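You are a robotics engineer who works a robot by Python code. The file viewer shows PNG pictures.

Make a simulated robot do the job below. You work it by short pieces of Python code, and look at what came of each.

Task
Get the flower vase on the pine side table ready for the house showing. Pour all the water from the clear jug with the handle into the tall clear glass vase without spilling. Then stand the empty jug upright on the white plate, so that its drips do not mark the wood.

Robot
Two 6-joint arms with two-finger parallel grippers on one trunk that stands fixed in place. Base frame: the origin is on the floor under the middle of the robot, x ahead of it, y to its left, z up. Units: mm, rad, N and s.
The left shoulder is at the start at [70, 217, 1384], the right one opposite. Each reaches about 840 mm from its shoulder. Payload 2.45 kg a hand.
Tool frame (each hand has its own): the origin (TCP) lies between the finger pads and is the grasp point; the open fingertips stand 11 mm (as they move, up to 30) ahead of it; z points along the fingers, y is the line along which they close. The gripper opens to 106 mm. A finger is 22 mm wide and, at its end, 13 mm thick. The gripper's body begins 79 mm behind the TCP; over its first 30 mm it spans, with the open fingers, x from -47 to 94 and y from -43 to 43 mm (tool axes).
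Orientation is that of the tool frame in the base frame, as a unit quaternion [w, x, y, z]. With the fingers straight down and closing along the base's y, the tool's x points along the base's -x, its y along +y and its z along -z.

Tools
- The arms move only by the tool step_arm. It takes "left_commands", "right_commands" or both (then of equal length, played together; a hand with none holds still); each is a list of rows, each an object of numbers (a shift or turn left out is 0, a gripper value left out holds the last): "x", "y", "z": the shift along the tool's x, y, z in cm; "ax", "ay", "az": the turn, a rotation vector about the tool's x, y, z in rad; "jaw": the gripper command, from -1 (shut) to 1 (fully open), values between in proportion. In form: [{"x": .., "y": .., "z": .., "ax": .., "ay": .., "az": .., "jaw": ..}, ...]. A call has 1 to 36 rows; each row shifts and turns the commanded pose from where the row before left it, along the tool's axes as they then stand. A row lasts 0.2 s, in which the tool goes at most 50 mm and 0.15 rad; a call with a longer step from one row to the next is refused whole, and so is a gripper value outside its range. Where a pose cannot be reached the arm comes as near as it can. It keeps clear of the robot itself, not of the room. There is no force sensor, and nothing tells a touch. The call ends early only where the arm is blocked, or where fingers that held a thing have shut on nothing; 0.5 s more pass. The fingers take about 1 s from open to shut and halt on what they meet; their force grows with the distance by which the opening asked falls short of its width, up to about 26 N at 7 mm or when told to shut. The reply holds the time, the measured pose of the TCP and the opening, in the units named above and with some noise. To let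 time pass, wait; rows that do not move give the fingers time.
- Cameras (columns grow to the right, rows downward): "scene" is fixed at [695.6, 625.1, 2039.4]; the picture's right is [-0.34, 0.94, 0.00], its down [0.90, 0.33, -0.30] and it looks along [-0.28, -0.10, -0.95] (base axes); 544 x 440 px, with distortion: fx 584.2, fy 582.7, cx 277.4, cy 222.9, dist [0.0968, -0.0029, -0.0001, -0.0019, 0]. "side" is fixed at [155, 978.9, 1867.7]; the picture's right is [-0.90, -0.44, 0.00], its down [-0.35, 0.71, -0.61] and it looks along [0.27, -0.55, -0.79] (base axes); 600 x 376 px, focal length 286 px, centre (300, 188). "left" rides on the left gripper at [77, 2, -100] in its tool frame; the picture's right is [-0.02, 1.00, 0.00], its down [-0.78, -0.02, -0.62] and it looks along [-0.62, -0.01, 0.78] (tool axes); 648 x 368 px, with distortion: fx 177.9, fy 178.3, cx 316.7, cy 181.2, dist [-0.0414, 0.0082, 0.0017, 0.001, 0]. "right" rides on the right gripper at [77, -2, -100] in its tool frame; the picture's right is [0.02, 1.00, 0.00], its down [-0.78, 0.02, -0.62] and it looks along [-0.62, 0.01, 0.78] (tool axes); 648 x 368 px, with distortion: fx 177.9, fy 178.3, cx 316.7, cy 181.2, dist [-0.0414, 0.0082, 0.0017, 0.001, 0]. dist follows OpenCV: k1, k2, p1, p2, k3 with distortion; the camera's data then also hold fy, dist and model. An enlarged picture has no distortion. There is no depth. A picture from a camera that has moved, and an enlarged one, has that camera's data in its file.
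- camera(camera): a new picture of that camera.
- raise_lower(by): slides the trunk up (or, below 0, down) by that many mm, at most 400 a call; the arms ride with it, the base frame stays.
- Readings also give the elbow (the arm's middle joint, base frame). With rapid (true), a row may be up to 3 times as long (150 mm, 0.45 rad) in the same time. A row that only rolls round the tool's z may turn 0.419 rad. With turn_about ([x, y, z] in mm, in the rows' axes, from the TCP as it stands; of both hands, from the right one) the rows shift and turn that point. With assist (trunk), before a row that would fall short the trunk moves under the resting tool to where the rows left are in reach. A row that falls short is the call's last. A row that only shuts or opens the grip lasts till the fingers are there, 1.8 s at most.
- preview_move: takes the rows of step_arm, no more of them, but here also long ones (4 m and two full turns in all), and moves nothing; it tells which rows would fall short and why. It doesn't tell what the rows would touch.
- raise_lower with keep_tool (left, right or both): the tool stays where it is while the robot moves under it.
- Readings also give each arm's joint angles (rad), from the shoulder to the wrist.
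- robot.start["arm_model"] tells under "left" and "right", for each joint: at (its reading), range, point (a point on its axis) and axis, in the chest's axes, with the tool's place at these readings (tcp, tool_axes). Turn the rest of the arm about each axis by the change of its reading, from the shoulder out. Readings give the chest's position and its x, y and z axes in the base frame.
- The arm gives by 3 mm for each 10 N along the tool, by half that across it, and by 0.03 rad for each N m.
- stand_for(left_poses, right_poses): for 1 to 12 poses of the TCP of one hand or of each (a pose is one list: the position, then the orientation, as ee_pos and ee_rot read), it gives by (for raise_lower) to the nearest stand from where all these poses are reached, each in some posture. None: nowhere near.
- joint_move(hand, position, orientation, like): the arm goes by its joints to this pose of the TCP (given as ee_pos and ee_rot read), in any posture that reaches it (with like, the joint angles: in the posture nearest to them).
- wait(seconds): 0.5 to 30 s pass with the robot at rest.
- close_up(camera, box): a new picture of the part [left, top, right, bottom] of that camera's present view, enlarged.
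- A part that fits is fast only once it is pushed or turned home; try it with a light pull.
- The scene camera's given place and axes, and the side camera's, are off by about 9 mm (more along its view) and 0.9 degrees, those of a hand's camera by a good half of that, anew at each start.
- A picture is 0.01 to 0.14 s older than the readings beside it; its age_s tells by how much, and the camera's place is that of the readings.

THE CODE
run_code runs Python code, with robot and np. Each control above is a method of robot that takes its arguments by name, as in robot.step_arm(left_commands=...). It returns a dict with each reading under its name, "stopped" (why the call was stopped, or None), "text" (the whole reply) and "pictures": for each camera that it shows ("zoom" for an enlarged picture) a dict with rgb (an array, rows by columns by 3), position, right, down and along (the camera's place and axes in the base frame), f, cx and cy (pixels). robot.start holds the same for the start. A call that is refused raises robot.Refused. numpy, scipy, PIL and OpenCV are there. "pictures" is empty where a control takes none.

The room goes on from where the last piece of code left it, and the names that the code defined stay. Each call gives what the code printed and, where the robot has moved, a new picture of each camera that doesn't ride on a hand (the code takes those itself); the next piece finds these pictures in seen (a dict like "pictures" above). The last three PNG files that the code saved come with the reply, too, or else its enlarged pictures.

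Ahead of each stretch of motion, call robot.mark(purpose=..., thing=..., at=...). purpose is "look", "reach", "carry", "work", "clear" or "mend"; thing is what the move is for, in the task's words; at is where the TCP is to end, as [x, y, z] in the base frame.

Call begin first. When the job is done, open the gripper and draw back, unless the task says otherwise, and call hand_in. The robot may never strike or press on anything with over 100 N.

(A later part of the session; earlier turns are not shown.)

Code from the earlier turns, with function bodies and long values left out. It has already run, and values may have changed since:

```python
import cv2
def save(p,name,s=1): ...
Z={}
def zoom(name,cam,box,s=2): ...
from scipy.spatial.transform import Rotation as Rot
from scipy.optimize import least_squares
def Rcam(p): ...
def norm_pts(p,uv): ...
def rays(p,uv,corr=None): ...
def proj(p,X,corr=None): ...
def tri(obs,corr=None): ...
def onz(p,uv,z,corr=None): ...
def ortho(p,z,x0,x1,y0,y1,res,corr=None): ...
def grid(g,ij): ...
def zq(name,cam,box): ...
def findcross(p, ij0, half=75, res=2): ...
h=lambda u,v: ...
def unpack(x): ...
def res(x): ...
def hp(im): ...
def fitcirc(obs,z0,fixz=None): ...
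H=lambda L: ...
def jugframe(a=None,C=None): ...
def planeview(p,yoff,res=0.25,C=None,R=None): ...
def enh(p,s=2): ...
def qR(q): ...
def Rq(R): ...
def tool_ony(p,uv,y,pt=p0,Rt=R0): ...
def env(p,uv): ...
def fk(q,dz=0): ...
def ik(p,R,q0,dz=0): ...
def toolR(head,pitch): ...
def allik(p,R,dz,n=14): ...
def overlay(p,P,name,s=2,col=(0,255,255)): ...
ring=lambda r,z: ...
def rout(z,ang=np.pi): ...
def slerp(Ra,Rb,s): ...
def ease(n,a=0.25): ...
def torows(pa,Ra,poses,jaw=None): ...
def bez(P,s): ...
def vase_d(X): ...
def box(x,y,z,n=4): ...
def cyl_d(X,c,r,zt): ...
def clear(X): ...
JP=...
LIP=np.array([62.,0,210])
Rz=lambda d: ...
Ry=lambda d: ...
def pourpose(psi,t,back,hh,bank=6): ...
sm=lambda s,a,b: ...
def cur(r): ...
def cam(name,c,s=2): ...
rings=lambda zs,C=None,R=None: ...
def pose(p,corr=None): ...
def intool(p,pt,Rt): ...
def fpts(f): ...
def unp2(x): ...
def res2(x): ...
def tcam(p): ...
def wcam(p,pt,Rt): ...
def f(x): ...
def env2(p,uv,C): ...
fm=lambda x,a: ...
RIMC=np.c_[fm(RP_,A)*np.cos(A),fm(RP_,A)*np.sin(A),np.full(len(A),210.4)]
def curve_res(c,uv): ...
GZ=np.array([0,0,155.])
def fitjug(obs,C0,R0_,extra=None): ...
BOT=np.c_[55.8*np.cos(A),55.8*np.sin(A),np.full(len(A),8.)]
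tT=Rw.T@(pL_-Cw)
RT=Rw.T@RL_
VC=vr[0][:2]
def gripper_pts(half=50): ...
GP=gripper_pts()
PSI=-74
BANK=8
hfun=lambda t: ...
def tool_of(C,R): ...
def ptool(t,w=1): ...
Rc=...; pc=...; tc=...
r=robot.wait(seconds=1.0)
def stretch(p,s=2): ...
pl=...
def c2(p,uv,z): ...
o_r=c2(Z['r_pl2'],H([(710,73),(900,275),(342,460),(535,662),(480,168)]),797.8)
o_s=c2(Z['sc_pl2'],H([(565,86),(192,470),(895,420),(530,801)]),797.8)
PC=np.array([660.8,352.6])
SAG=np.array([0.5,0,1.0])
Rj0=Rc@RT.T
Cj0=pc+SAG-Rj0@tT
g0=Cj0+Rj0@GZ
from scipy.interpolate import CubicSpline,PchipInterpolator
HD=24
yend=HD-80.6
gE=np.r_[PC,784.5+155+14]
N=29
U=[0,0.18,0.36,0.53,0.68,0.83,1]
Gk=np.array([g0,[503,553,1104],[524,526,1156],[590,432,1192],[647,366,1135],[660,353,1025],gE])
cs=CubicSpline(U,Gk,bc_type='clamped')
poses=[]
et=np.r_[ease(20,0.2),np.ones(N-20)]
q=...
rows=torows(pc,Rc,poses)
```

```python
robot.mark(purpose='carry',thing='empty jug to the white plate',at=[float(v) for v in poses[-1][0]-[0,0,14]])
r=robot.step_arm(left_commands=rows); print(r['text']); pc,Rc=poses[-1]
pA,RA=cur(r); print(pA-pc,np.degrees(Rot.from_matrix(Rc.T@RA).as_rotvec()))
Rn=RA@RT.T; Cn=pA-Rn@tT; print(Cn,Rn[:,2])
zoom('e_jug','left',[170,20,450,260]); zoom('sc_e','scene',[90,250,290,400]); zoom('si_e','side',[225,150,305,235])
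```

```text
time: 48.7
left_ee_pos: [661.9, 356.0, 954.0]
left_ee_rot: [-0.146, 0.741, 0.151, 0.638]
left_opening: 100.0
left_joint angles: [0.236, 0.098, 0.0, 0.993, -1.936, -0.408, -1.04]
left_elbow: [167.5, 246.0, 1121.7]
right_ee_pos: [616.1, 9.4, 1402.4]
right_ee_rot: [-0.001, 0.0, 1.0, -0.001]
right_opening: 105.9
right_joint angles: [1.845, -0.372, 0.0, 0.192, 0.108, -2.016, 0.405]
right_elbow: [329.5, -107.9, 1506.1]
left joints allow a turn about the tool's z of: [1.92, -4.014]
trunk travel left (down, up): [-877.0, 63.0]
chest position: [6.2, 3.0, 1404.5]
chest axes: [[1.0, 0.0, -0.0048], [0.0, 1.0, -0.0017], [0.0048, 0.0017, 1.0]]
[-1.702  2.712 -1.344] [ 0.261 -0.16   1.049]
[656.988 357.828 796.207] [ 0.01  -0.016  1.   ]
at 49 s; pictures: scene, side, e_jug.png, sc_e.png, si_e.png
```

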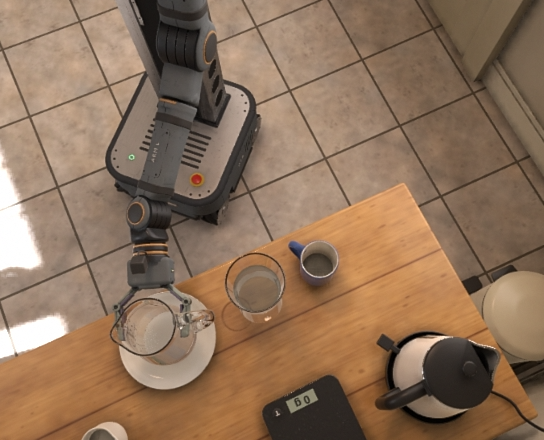

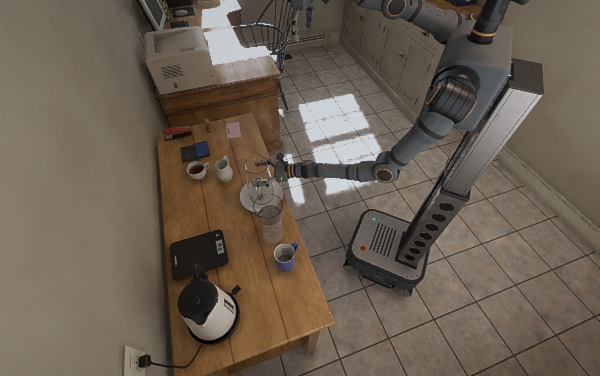

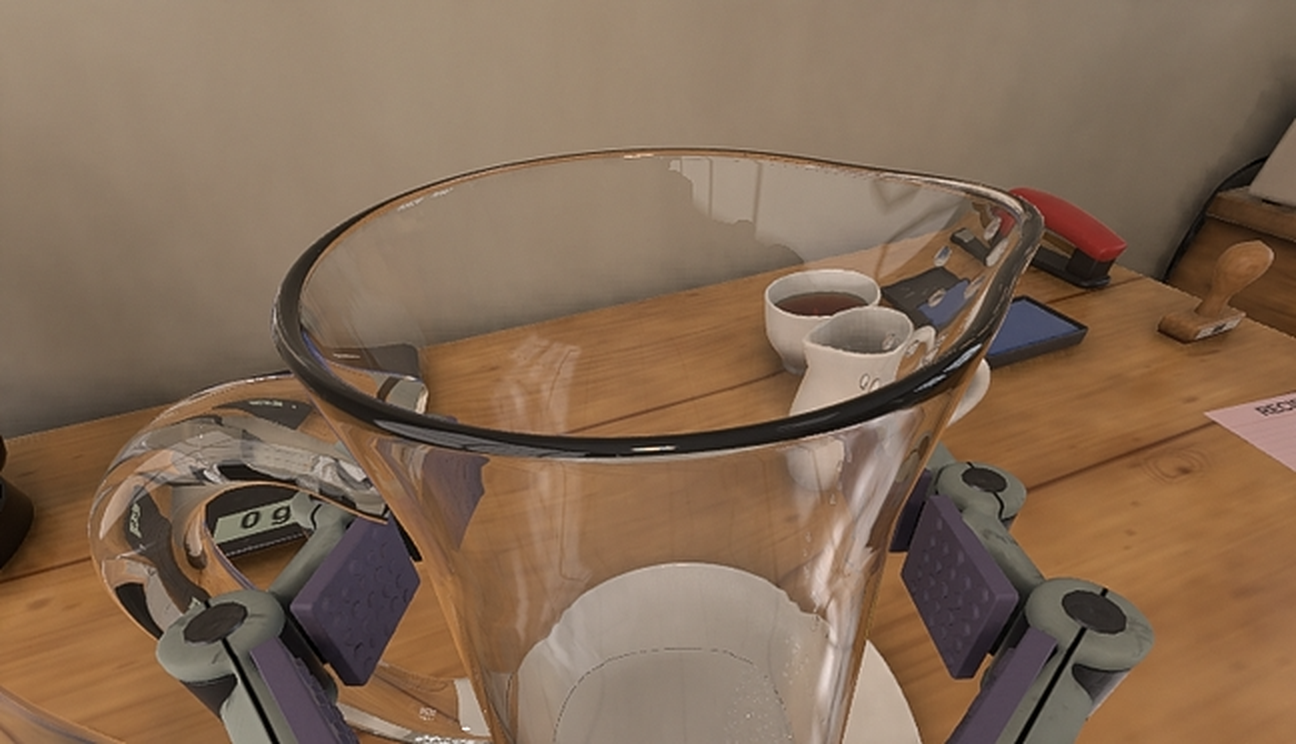

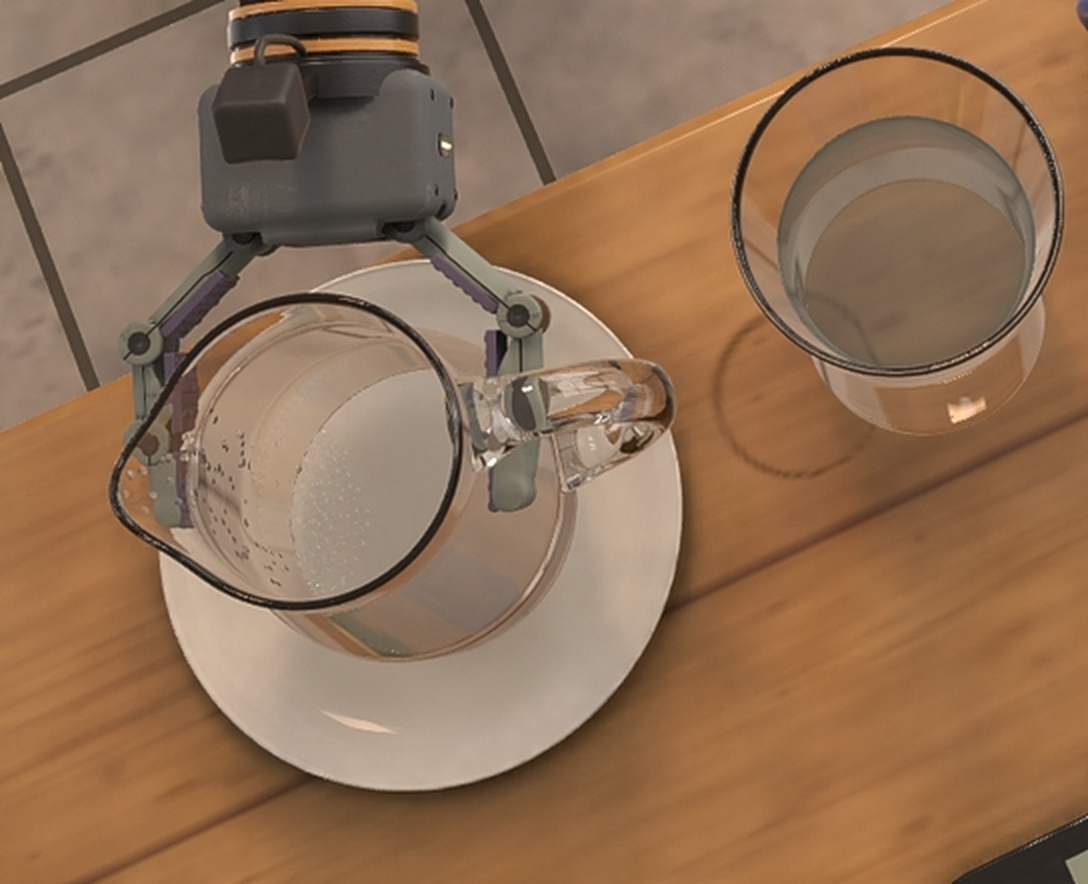

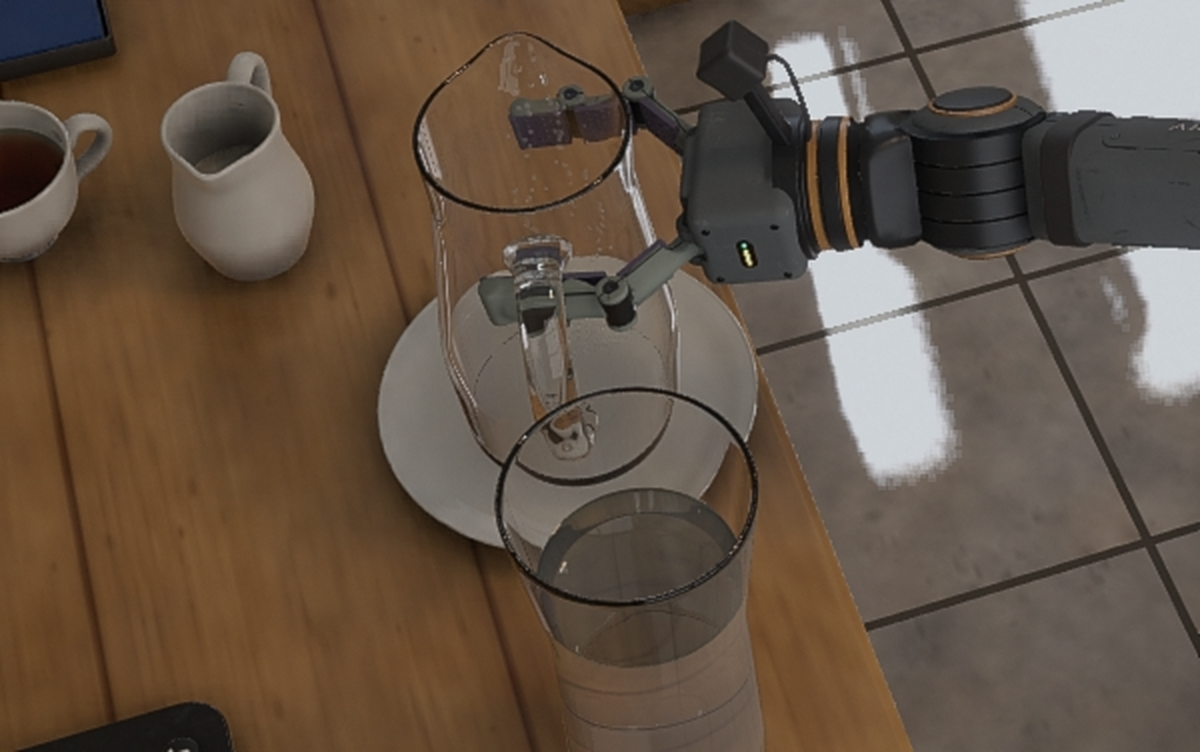

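```python
zq('sc_e2','scene',[90,250,290,400]); zoom('r_e','right',[370,40,500,135])
pl_=zq('e_h','left',[170,20,450,260]); print('tool turn since',np.degrees(Rot.from_matrix(Rcam(Z['e_jug']).T@Rcam(pl_)).as_rotvec()))
obs=[(Z['sc_e'],RIMC,H([(320,298),(457,440),(290,604),(115,495),(220,327),(410,332),(400,565),(200,574),(160,400),(150,540)])),
 (Z['si_e'],RIMC,H([(515,33),(416,145),(630,125),(515,211),(445,84),(590,70),(590,187),(450,196)])),
 (Z['sc_e'],BOT,H([(400,661),(470,647),(530,607),(570,540)])),(Z['si_e'],BOT,H([(575,485),(640,463),(665,432),(490,455)]))]
Cn,Rn=fitjug(obs,Cn,Rn); print(Cn,Rn[:,2],np.degrees(np.arctan2(Rn[1,0],Rn[0,0])))
save(cv2.absdiff(Z['sc_e']['rgb'],Z['sc_e2']['rgb']),'d.png',1.5)
overlay(Z['r_e'],np.vstack([Cn+RIMC[::50]@Rn.T,Cn+BOT[::50]@Rn.T,np.r_[PC,798.4]+ring(99.7,0)]),'r_e.png')
```

```text
tool turn since [-0.131  0.614 -0.695]
  d [ 0.083 -1.659  0.026] [-0.618 -0.674  1.184] rms 0.86
[655.291 354.396 796.215] [ 0.013 -0.     1.   ] -55.3009767481068
at 49 s; pictures: d.png, r_e.png
```

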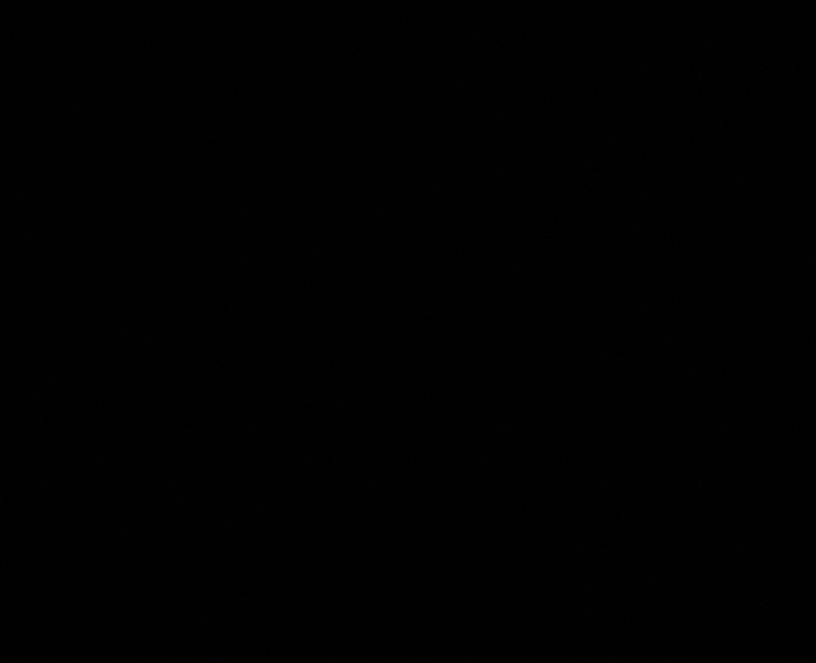

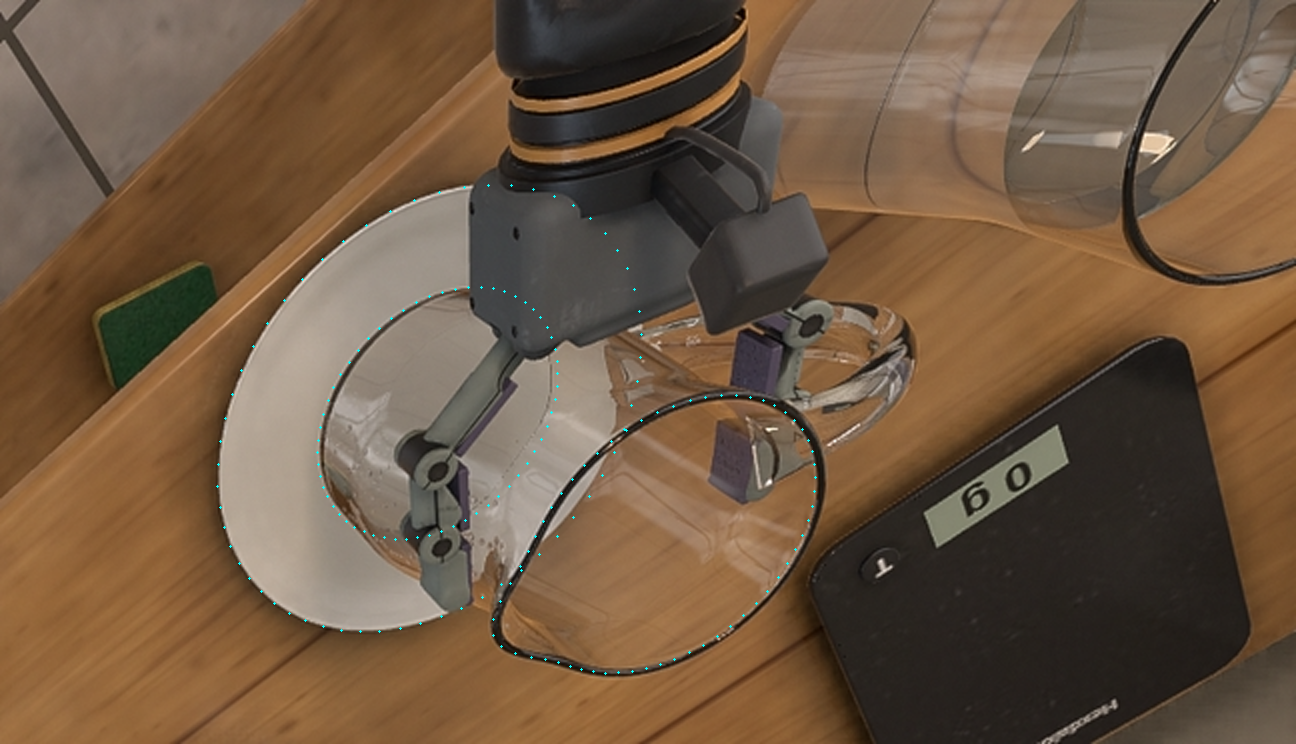

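```python
w=np.cross(Rn[:,2],[0,0,1]); Ct=np.r_[PC,784.5-1.7]
poses=[]
for a,b in zip((0.35,0.75,1,1,1),(0.2,0.5,0.75,0.92,1)):
    D=Rot.from_rotvec(w*a).as_matrix(); C=Cn+(Ct-Cn)*[a,a,b]; poses.append((C+D@(pc-Cn),D@Rc))
robot.mark(purpose='carry',thing='empty jug to the white plate',at=[float(v) for v in poses[-1][0]])
r=robot.step_arm(left_commands=torows(pc,Rc,poses)); print(r['text']); pc,Rc=poses[-1]
pA,RA=cur(r); print(pA-pc,np.degrees(Rot.from_matrix(Rc.T@RA).as_rotvec()))
Cn2=np.r_[PC,784.5]; Rn2=D@Rn
M=np.vstack([Cn2+RIMC[::50]@Rn2.T,Cn2+BOT[::50]@Rn2.T,np.r_[PC,798.4]+ring(99.7,0)])
overlay(zq('r_f','right',[370,40,500,135]),M,'a.png'); overlay(zq('si_f','side',[225,150,305,235]),M,'b.png'); zq('sc_f','scene',[90,250,290,400])
zq('f_jug','left',[170,20,450,260]); save(cv2.absdiff(Z['f_jug']['rgb'],Z['e_jug']['rgb']),'d.png',1.5)
```

```text
time: 50.6
left_ee_pos: [664.2, 352.8, 942.2]
left_ee_rot: [-0.138, 0.737, 0.157, 0.643]
left_opening: 100.0
left_joint angles: [0.278, 0.089, 0.0, 0.89, -2.086, -0.438, -0.867]
left_elbow: [177.6, 243.3, 1128.6]
right_ee_pos: [616.1, 9.4, 1402.4]
right_ee_rot: [-0.001, 0.0, 1.0, -0.001]
right_opening: 105.9
right_joint angles: [1.845, -0.372, 0.0, 0.192, 0.108, -2.016, 0.405]
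right_elbow: [329.5, -107.9, 1506.1]
left joints allow a turn about the tool's z of: [2.094, -3.84]
trunk travel left (down, up): [-877.0, 63.0]
chest position: [6.2, 3.0, 1404.5]
chest axes: [[1.0, 0.0, -0.0048], [0.0, 1.0, -0.0017], [0.0048, 0.0017, 1.0]]
[-2.915  1.277  0.18 ] [ 0.038 -0.332  0.104]
at 51 s; pictures: scene, side, a.png, b.png, d.png
```

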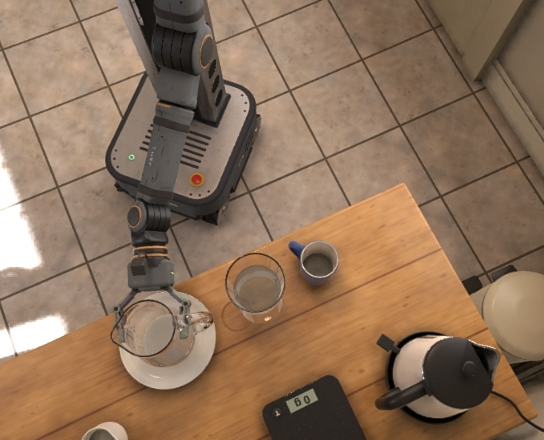

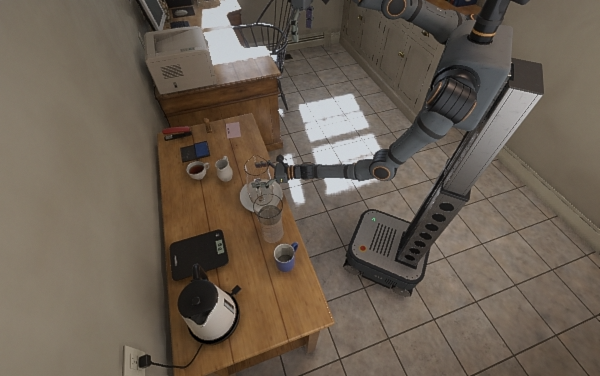

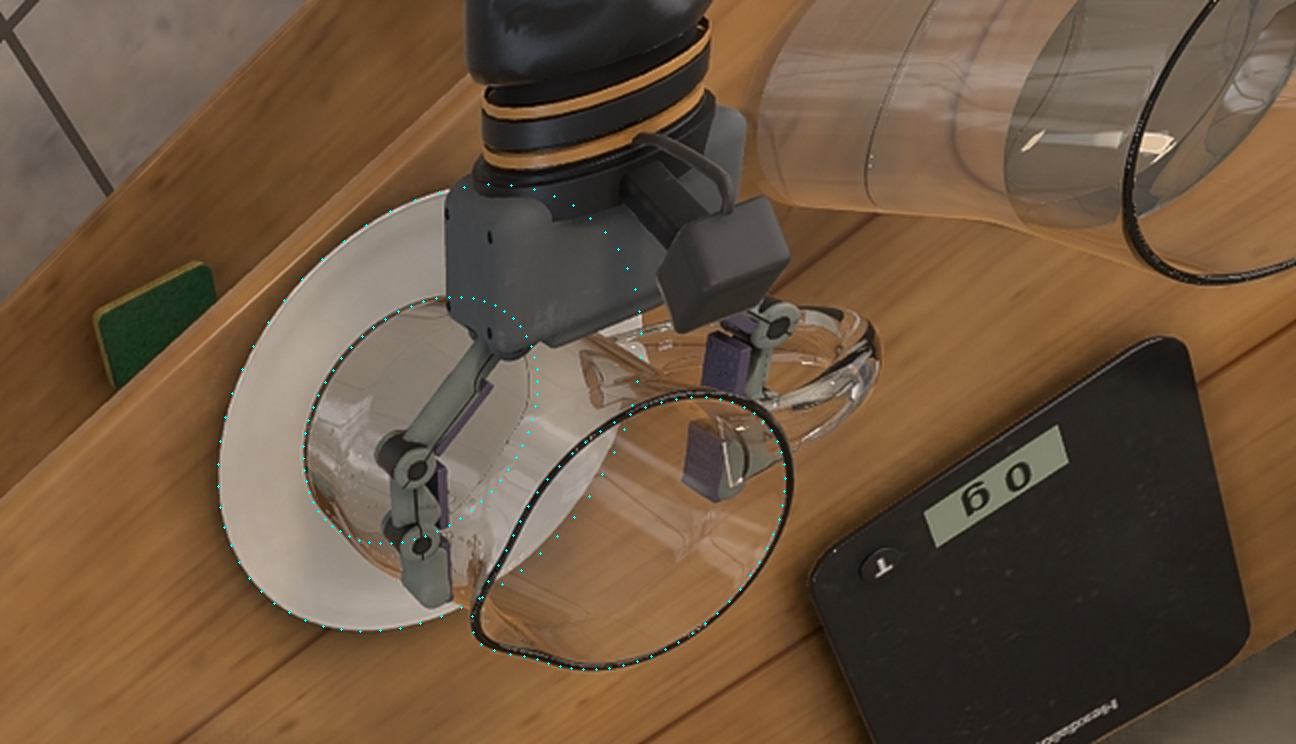

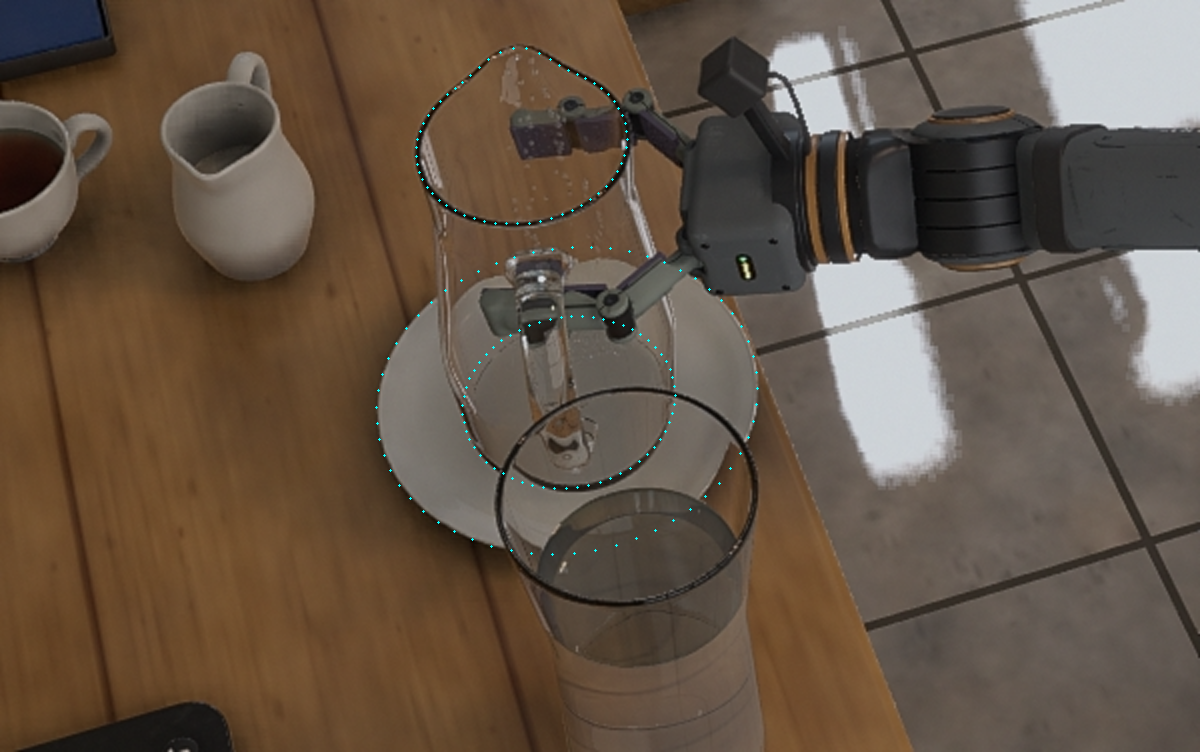

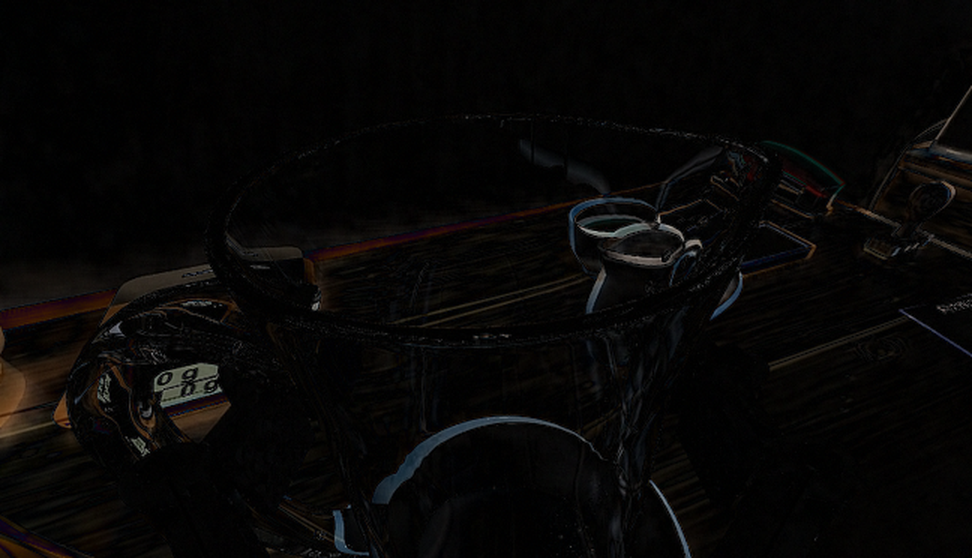

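```python
pend=pc-Rc[:,2]*150+[0,0,30]
robot.mark(purpose='clear',thing='empty jug on the white plate',at=[float(v) for v in pend])
r=robot.step_arm(left_commands=[dict(jaw=1)]); print(r['text'])
pA,RA=cur(r); print(pA-pc,np.degrees(Rot.from_matrix(Rc.T@RA).as_rotvec()))
zoom('o_jug','left',[170,20,450,260]); zq('r_o','right',[370,40,500,135]); zq('sc_o','scene',[90,250,290,400])
a=Z['o_jug']['rgb'].mean(2); b=Z['g_jug']['rgb'].mean(2)
save(np.dstack([a,b,b]).astype(np.uint8),'a.png',2); save(cv2.absdiff(Z['sc_o']['rgb'],Z['sc_f']['rgb']),'d.png',1.5)
```

```text
time: 51.1
left_ee_pos: [665.1, 353.2, 942.4]
left_ee_rot: [-0.137, 0.733, 0.16, 0.647]
left_opening: 105.8
left_joint angles: [0.284, 0.087, 0.0, 0.873, -2.122, -0.45, -0.826]
left_elbow: [182.2, 241.9, 1129.6]
right_ee_pos: [616.2, 9.8, 1400.9]
right_ee_rot: [0.0, 0.0, 1.0, -0.001]
right_opening: 105.9
right_joint angles: [1.845, -0.372, 0.0, 0.192, 0.108, -2.016, 0.405]
right_elbow: [329.5, -107.9, 1506.1]
left joints allow a turn about the tool's z of: [2.094, -3.84]
trunk travel left (down, up): [-877.0, 63.0]
chest position: [5.7, 2.7, 1404.6]
chest axes: [[1.0, 0.0, -0.0044], [0.0, 1.0, -0.0014], [0.0044, 0.0014, 1.0]]
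[-2.015  1.677  0.38 ] [ 0.167  0.235 -0.358]
at 51 s; pictures: scene, side, o_jug.png, a.png, d.png
```

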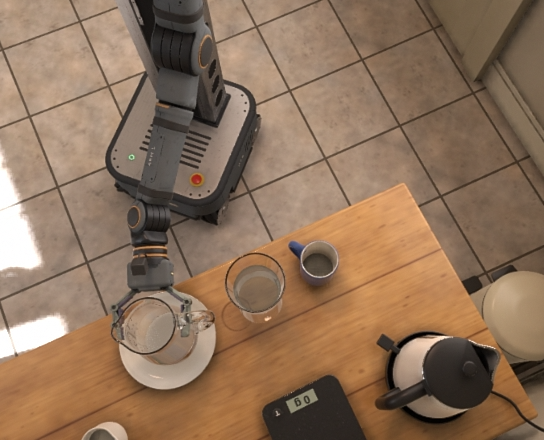

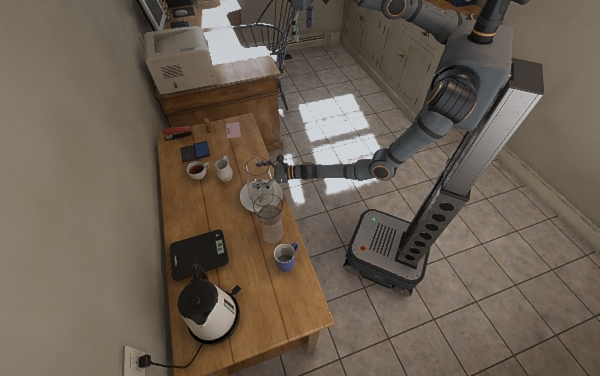

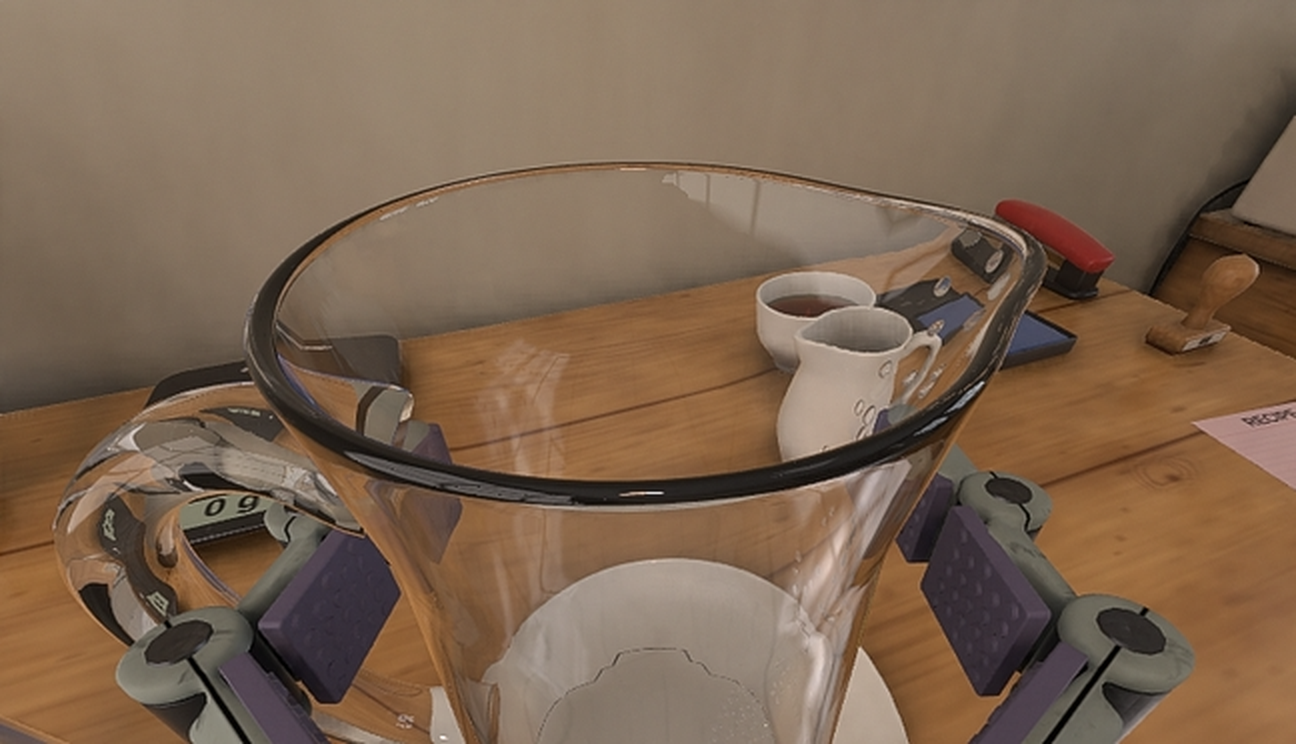

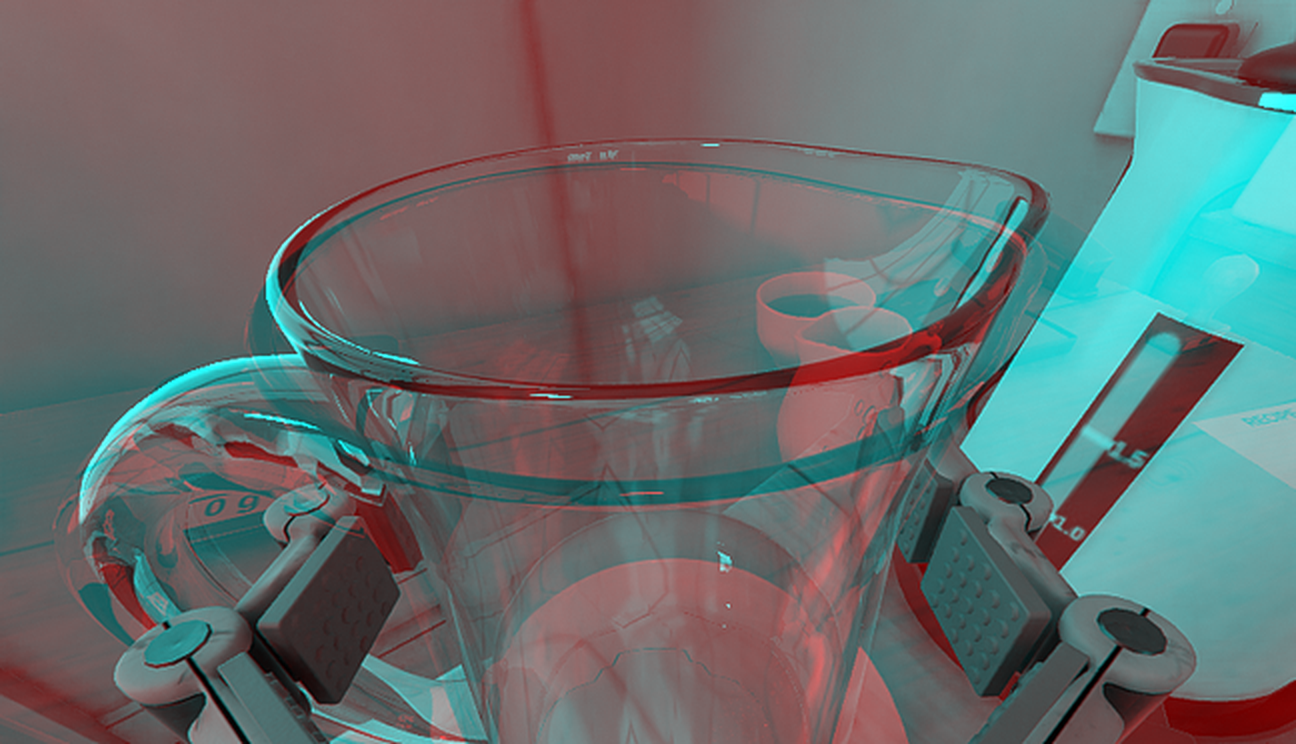

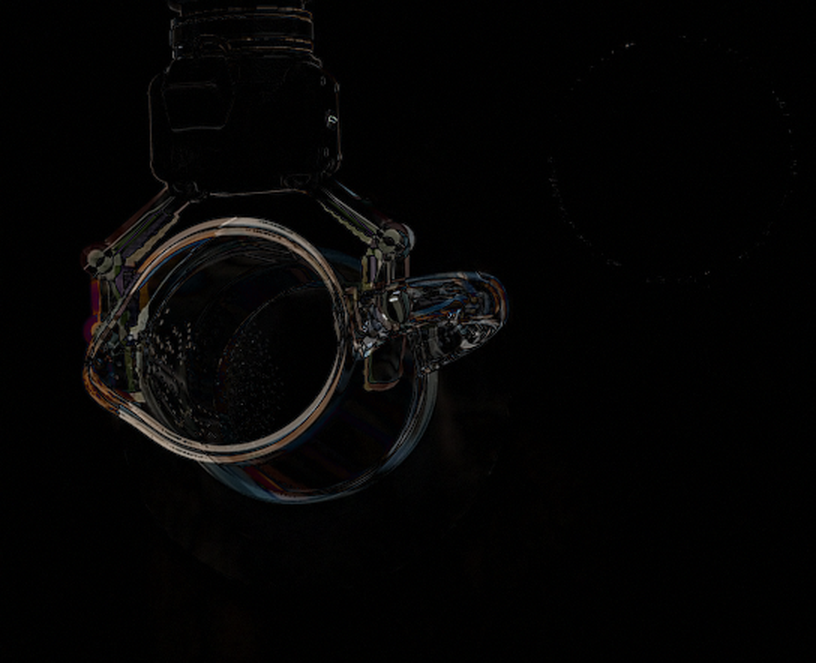

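```python
def autopts(p,C,R,M=None,step=60,half=6,minc=12,hand=False):
    M=RIMC if M is None else M
    g=cv2.GaussianBlur(p['rgb'].astype(np.float32).mean(2),(0,0),0.7); c=proj(p,C+M@R.T); out=[]
    for i in range(0,len(c)-1,step):
        t=c[i+1]-c[i]; n=np.array([-t[1],t[0]])/np.linalg.norm(t); s=np.arange(-half,half+.01,0.25); uv=(c[i]+s[:,None]*n-0.5).astype(np.float32)
        v=cv2.remap(g,uv[None,:,0],uv[None,:,1],cv2.INTER_LINEAR)[0]; base=min(v[:3].mean(),v[-3:].mean())
        if base-v.min()<minc: continue
        w=np.clip((base+v.min())/2-v,0,None); out.append(c[i]+n*(s*w).sum()/w.sum())
    return np.array(out)
def autofit(ps,C,R):
    for it in range(2):
        obs=[(p,M,autopts(p,C,R,M,minc=mc,half=8 if it==0 else 5)) for p in ps for M,mc in((RIMC,14),(BOT,25))]; obs=[o for o in obs if len(o[2])>2]
        C,R=fitjug(obs,C,R)
    print(C,R[:,2],np.degrees(np.arctan2(R[1,0],R[0,0])),[len(o[2]) for o in obs]); return C,R
Cf,Rf=autofit([Z['sc_f'],Z['si_f'],Z['r_f']],Cn2,Rn2)
zq('sc_o','scene',[90,250,290,400]);zq('si_o','side',[225,150,305,235]);zq('r_o','right',[370,40,500,135])
Co,Ro=autofit([Z['sc_o'],Z['si_o'],Z['r_o']],Cf,Rf)
print('grip pt in tool',(Cf+Rf@GZ-pA)@RA,(Co+Ro@GZ-pA)@RA,'lean in tool',(Ro[:,2]-[0,0,1])@RA)
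zoom('oL','left',[170,110,300,230]); zoom('oR','left',[335,110,465,230]); save(Z['r_o'],'r_o.png',2)
```

```text
d [-0.707 -0.36   0.778] [-0.072 -0.283 -0.85 ] rms 1.27
  d [-0.162  0.113 -0.126] [ 0.09   0.232 -0.07 ] rms 0.61
[660.229 353.087 785.152] [-0.001  0.001  1.   ] -56.21940868757987 [50, 44, 15, 50, 14]
  d [-1.414 -3.001 -0.01 ] [ 0.895  0.508 -0.832] rms 1.64
  d [-0.631 -0.238 -0.102] [-0.143  0.621 -0.4  ] rms 0.76
[656.438 356.676 785.081] [-0.001 -0.023  1.   ] -57.43829831336806 [49, 45, 17, 50, 15]
grip pt in tool [-2.791 -2.046 -4.246] [-3.335 -3.537 -7.727] lean in tool [-0.002  0.021 -0.01 ]
at 51 s; pictures: oL.png, oR.png, r_o.png
```

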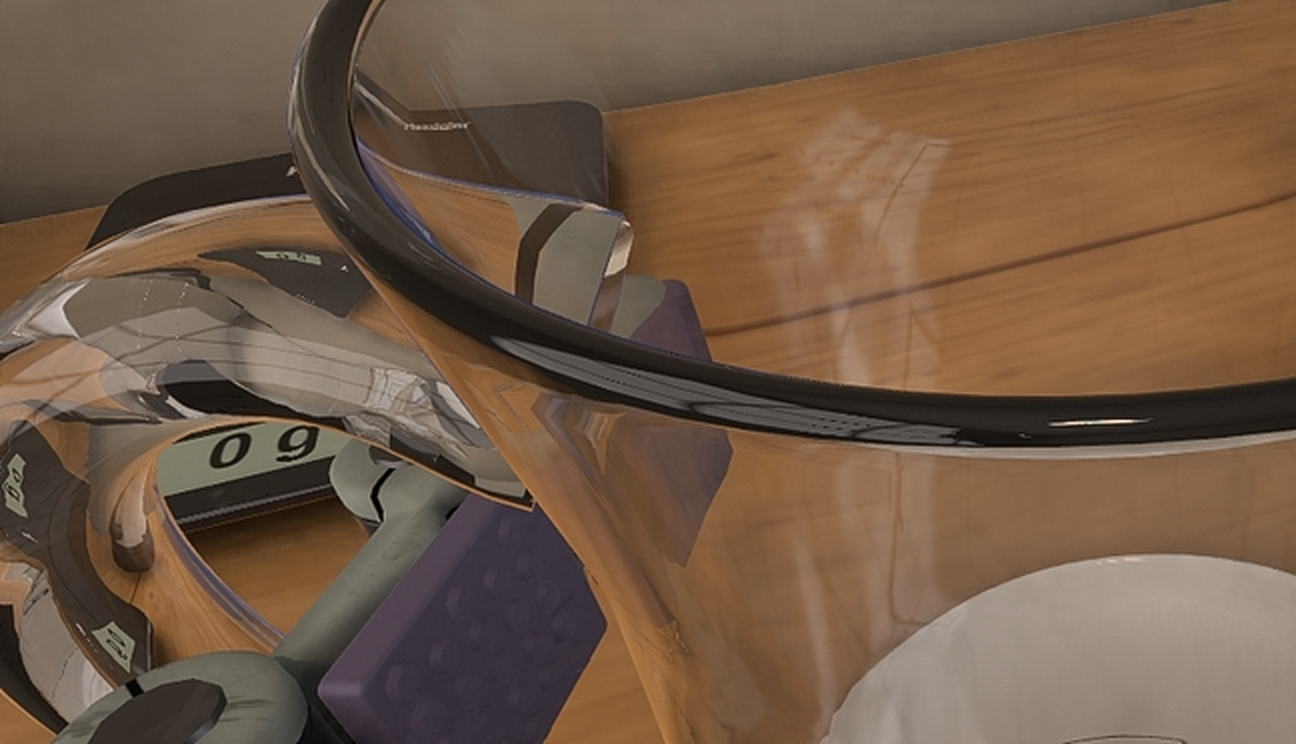

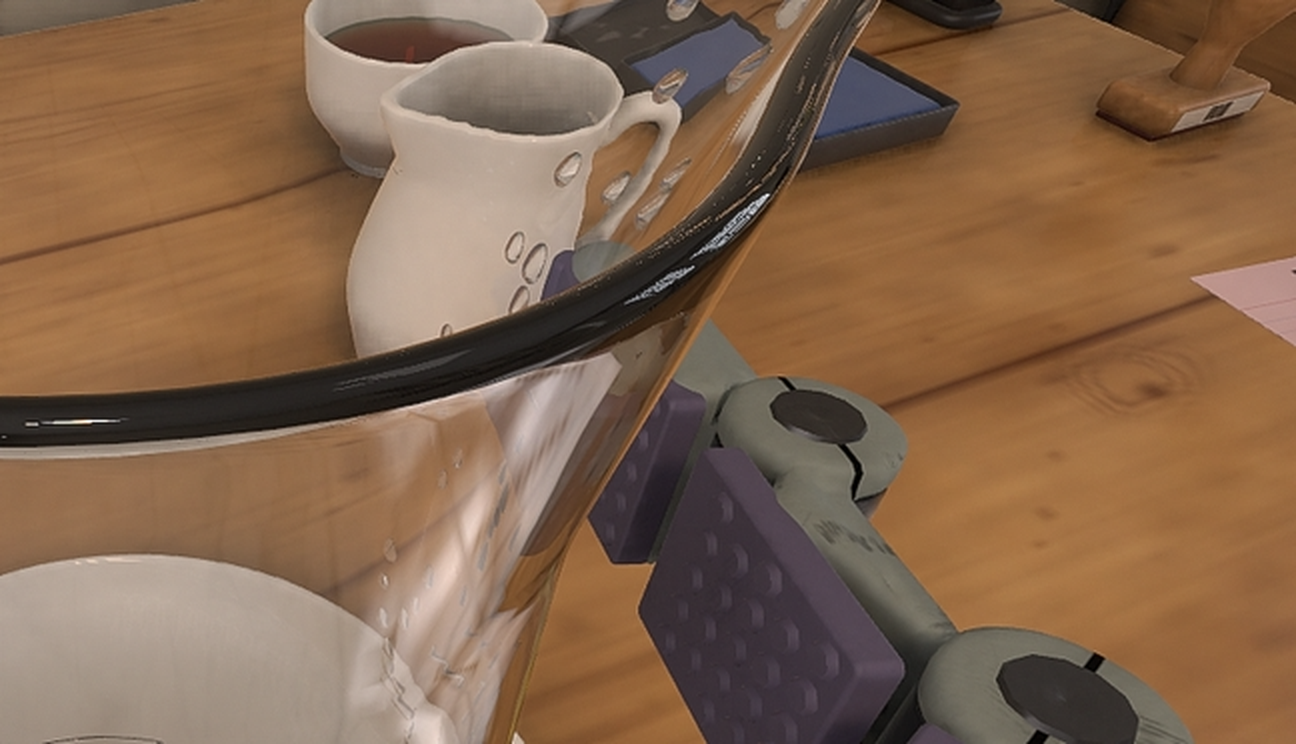

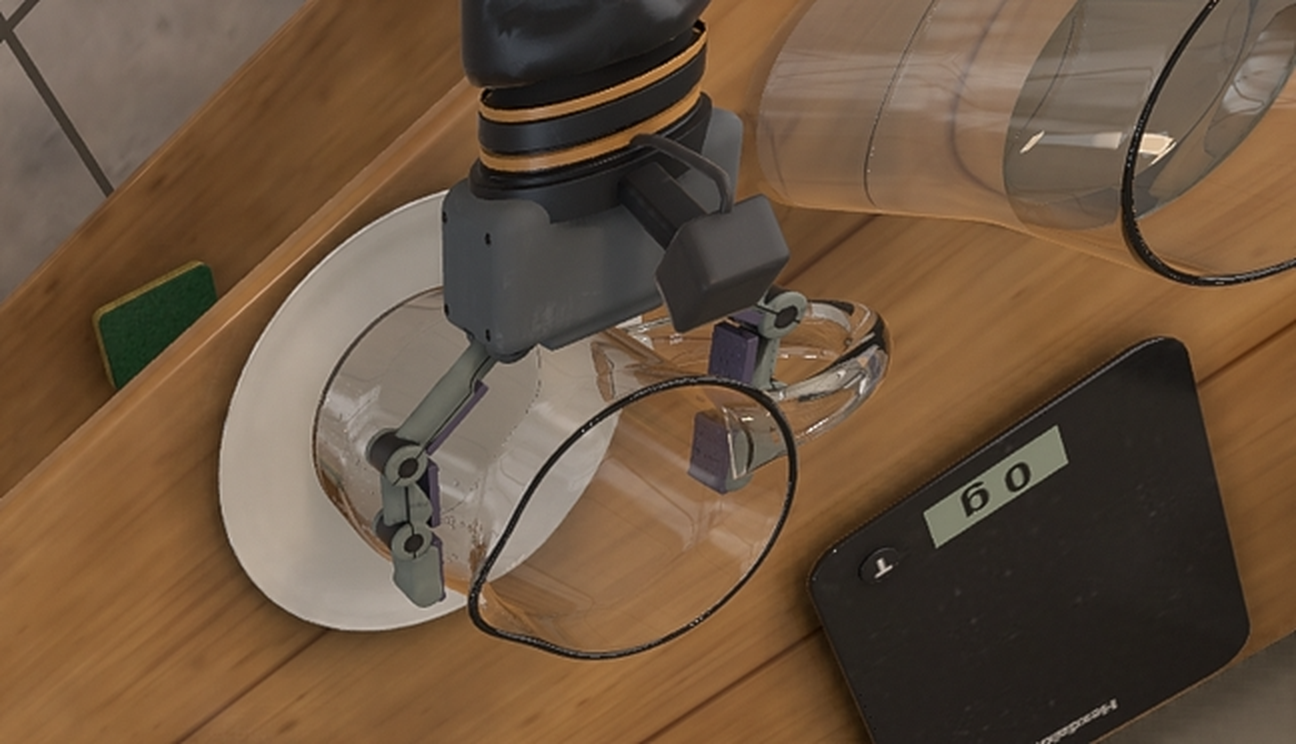

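```python
d=np.array([0,0,-4.3])-4.8*Rc[:,1]
poses=[(pc+d*s,Rc) for s in (0.3,0.75,1)]
robot.mark(purpose='clear',thing='empty jug on the white plate',at=[float(v) for v in pend])
r=robot.step_arm(left_commands=torows(pc,Rc,poses,1)); print(r['text']); pc,Rc=poses[-1]
pA,RA=cur(r); print(pA-pc,np.degrees(Rot.from_matrix(Rc.T@RA).as_rotvec()))
zq('sc_o','scene',[90,250,290,400]);zq('si_o','side',[225,150,305,235]);zq('r_o','right',[370,40,500,135])
Co2,Ro2=autofit([Z['sc_o'],Z['si_o'],Z['r_o']],np.array([656.4,356.7,784]),Rz(-57.4))
print('grip pt in tool',(Co2+Ro2@GZ-pA)@RA,'lean in tool',(Ro2[:,2]-[0,0,1])@RA)
zoom('o_jug','left',[170,20,450,260]); a=Z['o_jug']['rgb'].mean(2); b=Z['g_jug']['rgb'].mean(2)
save(np.dstack([a,b,b]).astype(np.uint8),'a.png',2)
```

```text
time: 52.7
left_ee_pos: [662.4, 356.4, 938.0]
left_ee_rot: [-0.138, 0.734, 0.156, 0.646]
left_opening: 106.0
left_joint angles: [0.288, 0.094, 0.0, 0.852, -2.149, -0.454, -0.796]
left_elbow: [183.1, 244.9, 1128.5]
right_ee_pos: [614.4, 10.2, 1400.2]
right_ee_rot: [0.0, 0.0, 1.0, -0.001]
right_opening: 105.9
right_joint angles: [1.845, -0.372, 0.0, 0.192, 0.106, -2.014, 0.405]
right_elbow: [330.7, -108.7, 1508.9]
left joints allow a turn about the tool's z of: [2.094, -3.84]
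trunk travel left (down, up): [-877.0, 63.0]
chest position: [5.0, 1.0, 1404.1]
chest axes: [[1.0, 0.0, -0.0036], [0.0, 1.0, -0.0009], [0.0036, 0.0009, 1.0]]
[-2.755  0.496  0.281] [-0.042  0.158  0.086]
  d [-0.048 -1.498 -0.692] [ 0.552 -0.108  1.26 ] rms 1.0
  d [ 0.081 -0.088  0.024] [-0.106 -0.093 -0.086] rms 0.51
[656.394 356.024 783.337] [-0.008 -0.001  1.   ] -56.227742387407574 [50, 43, 3, 50, 4]
grip pt in tool [-0.552 -2.45  -6.904] lean in tool [-0.001 -0.002 -0.008]
at 53 s; pictures: scene, side, o_jug.png, a.png
```

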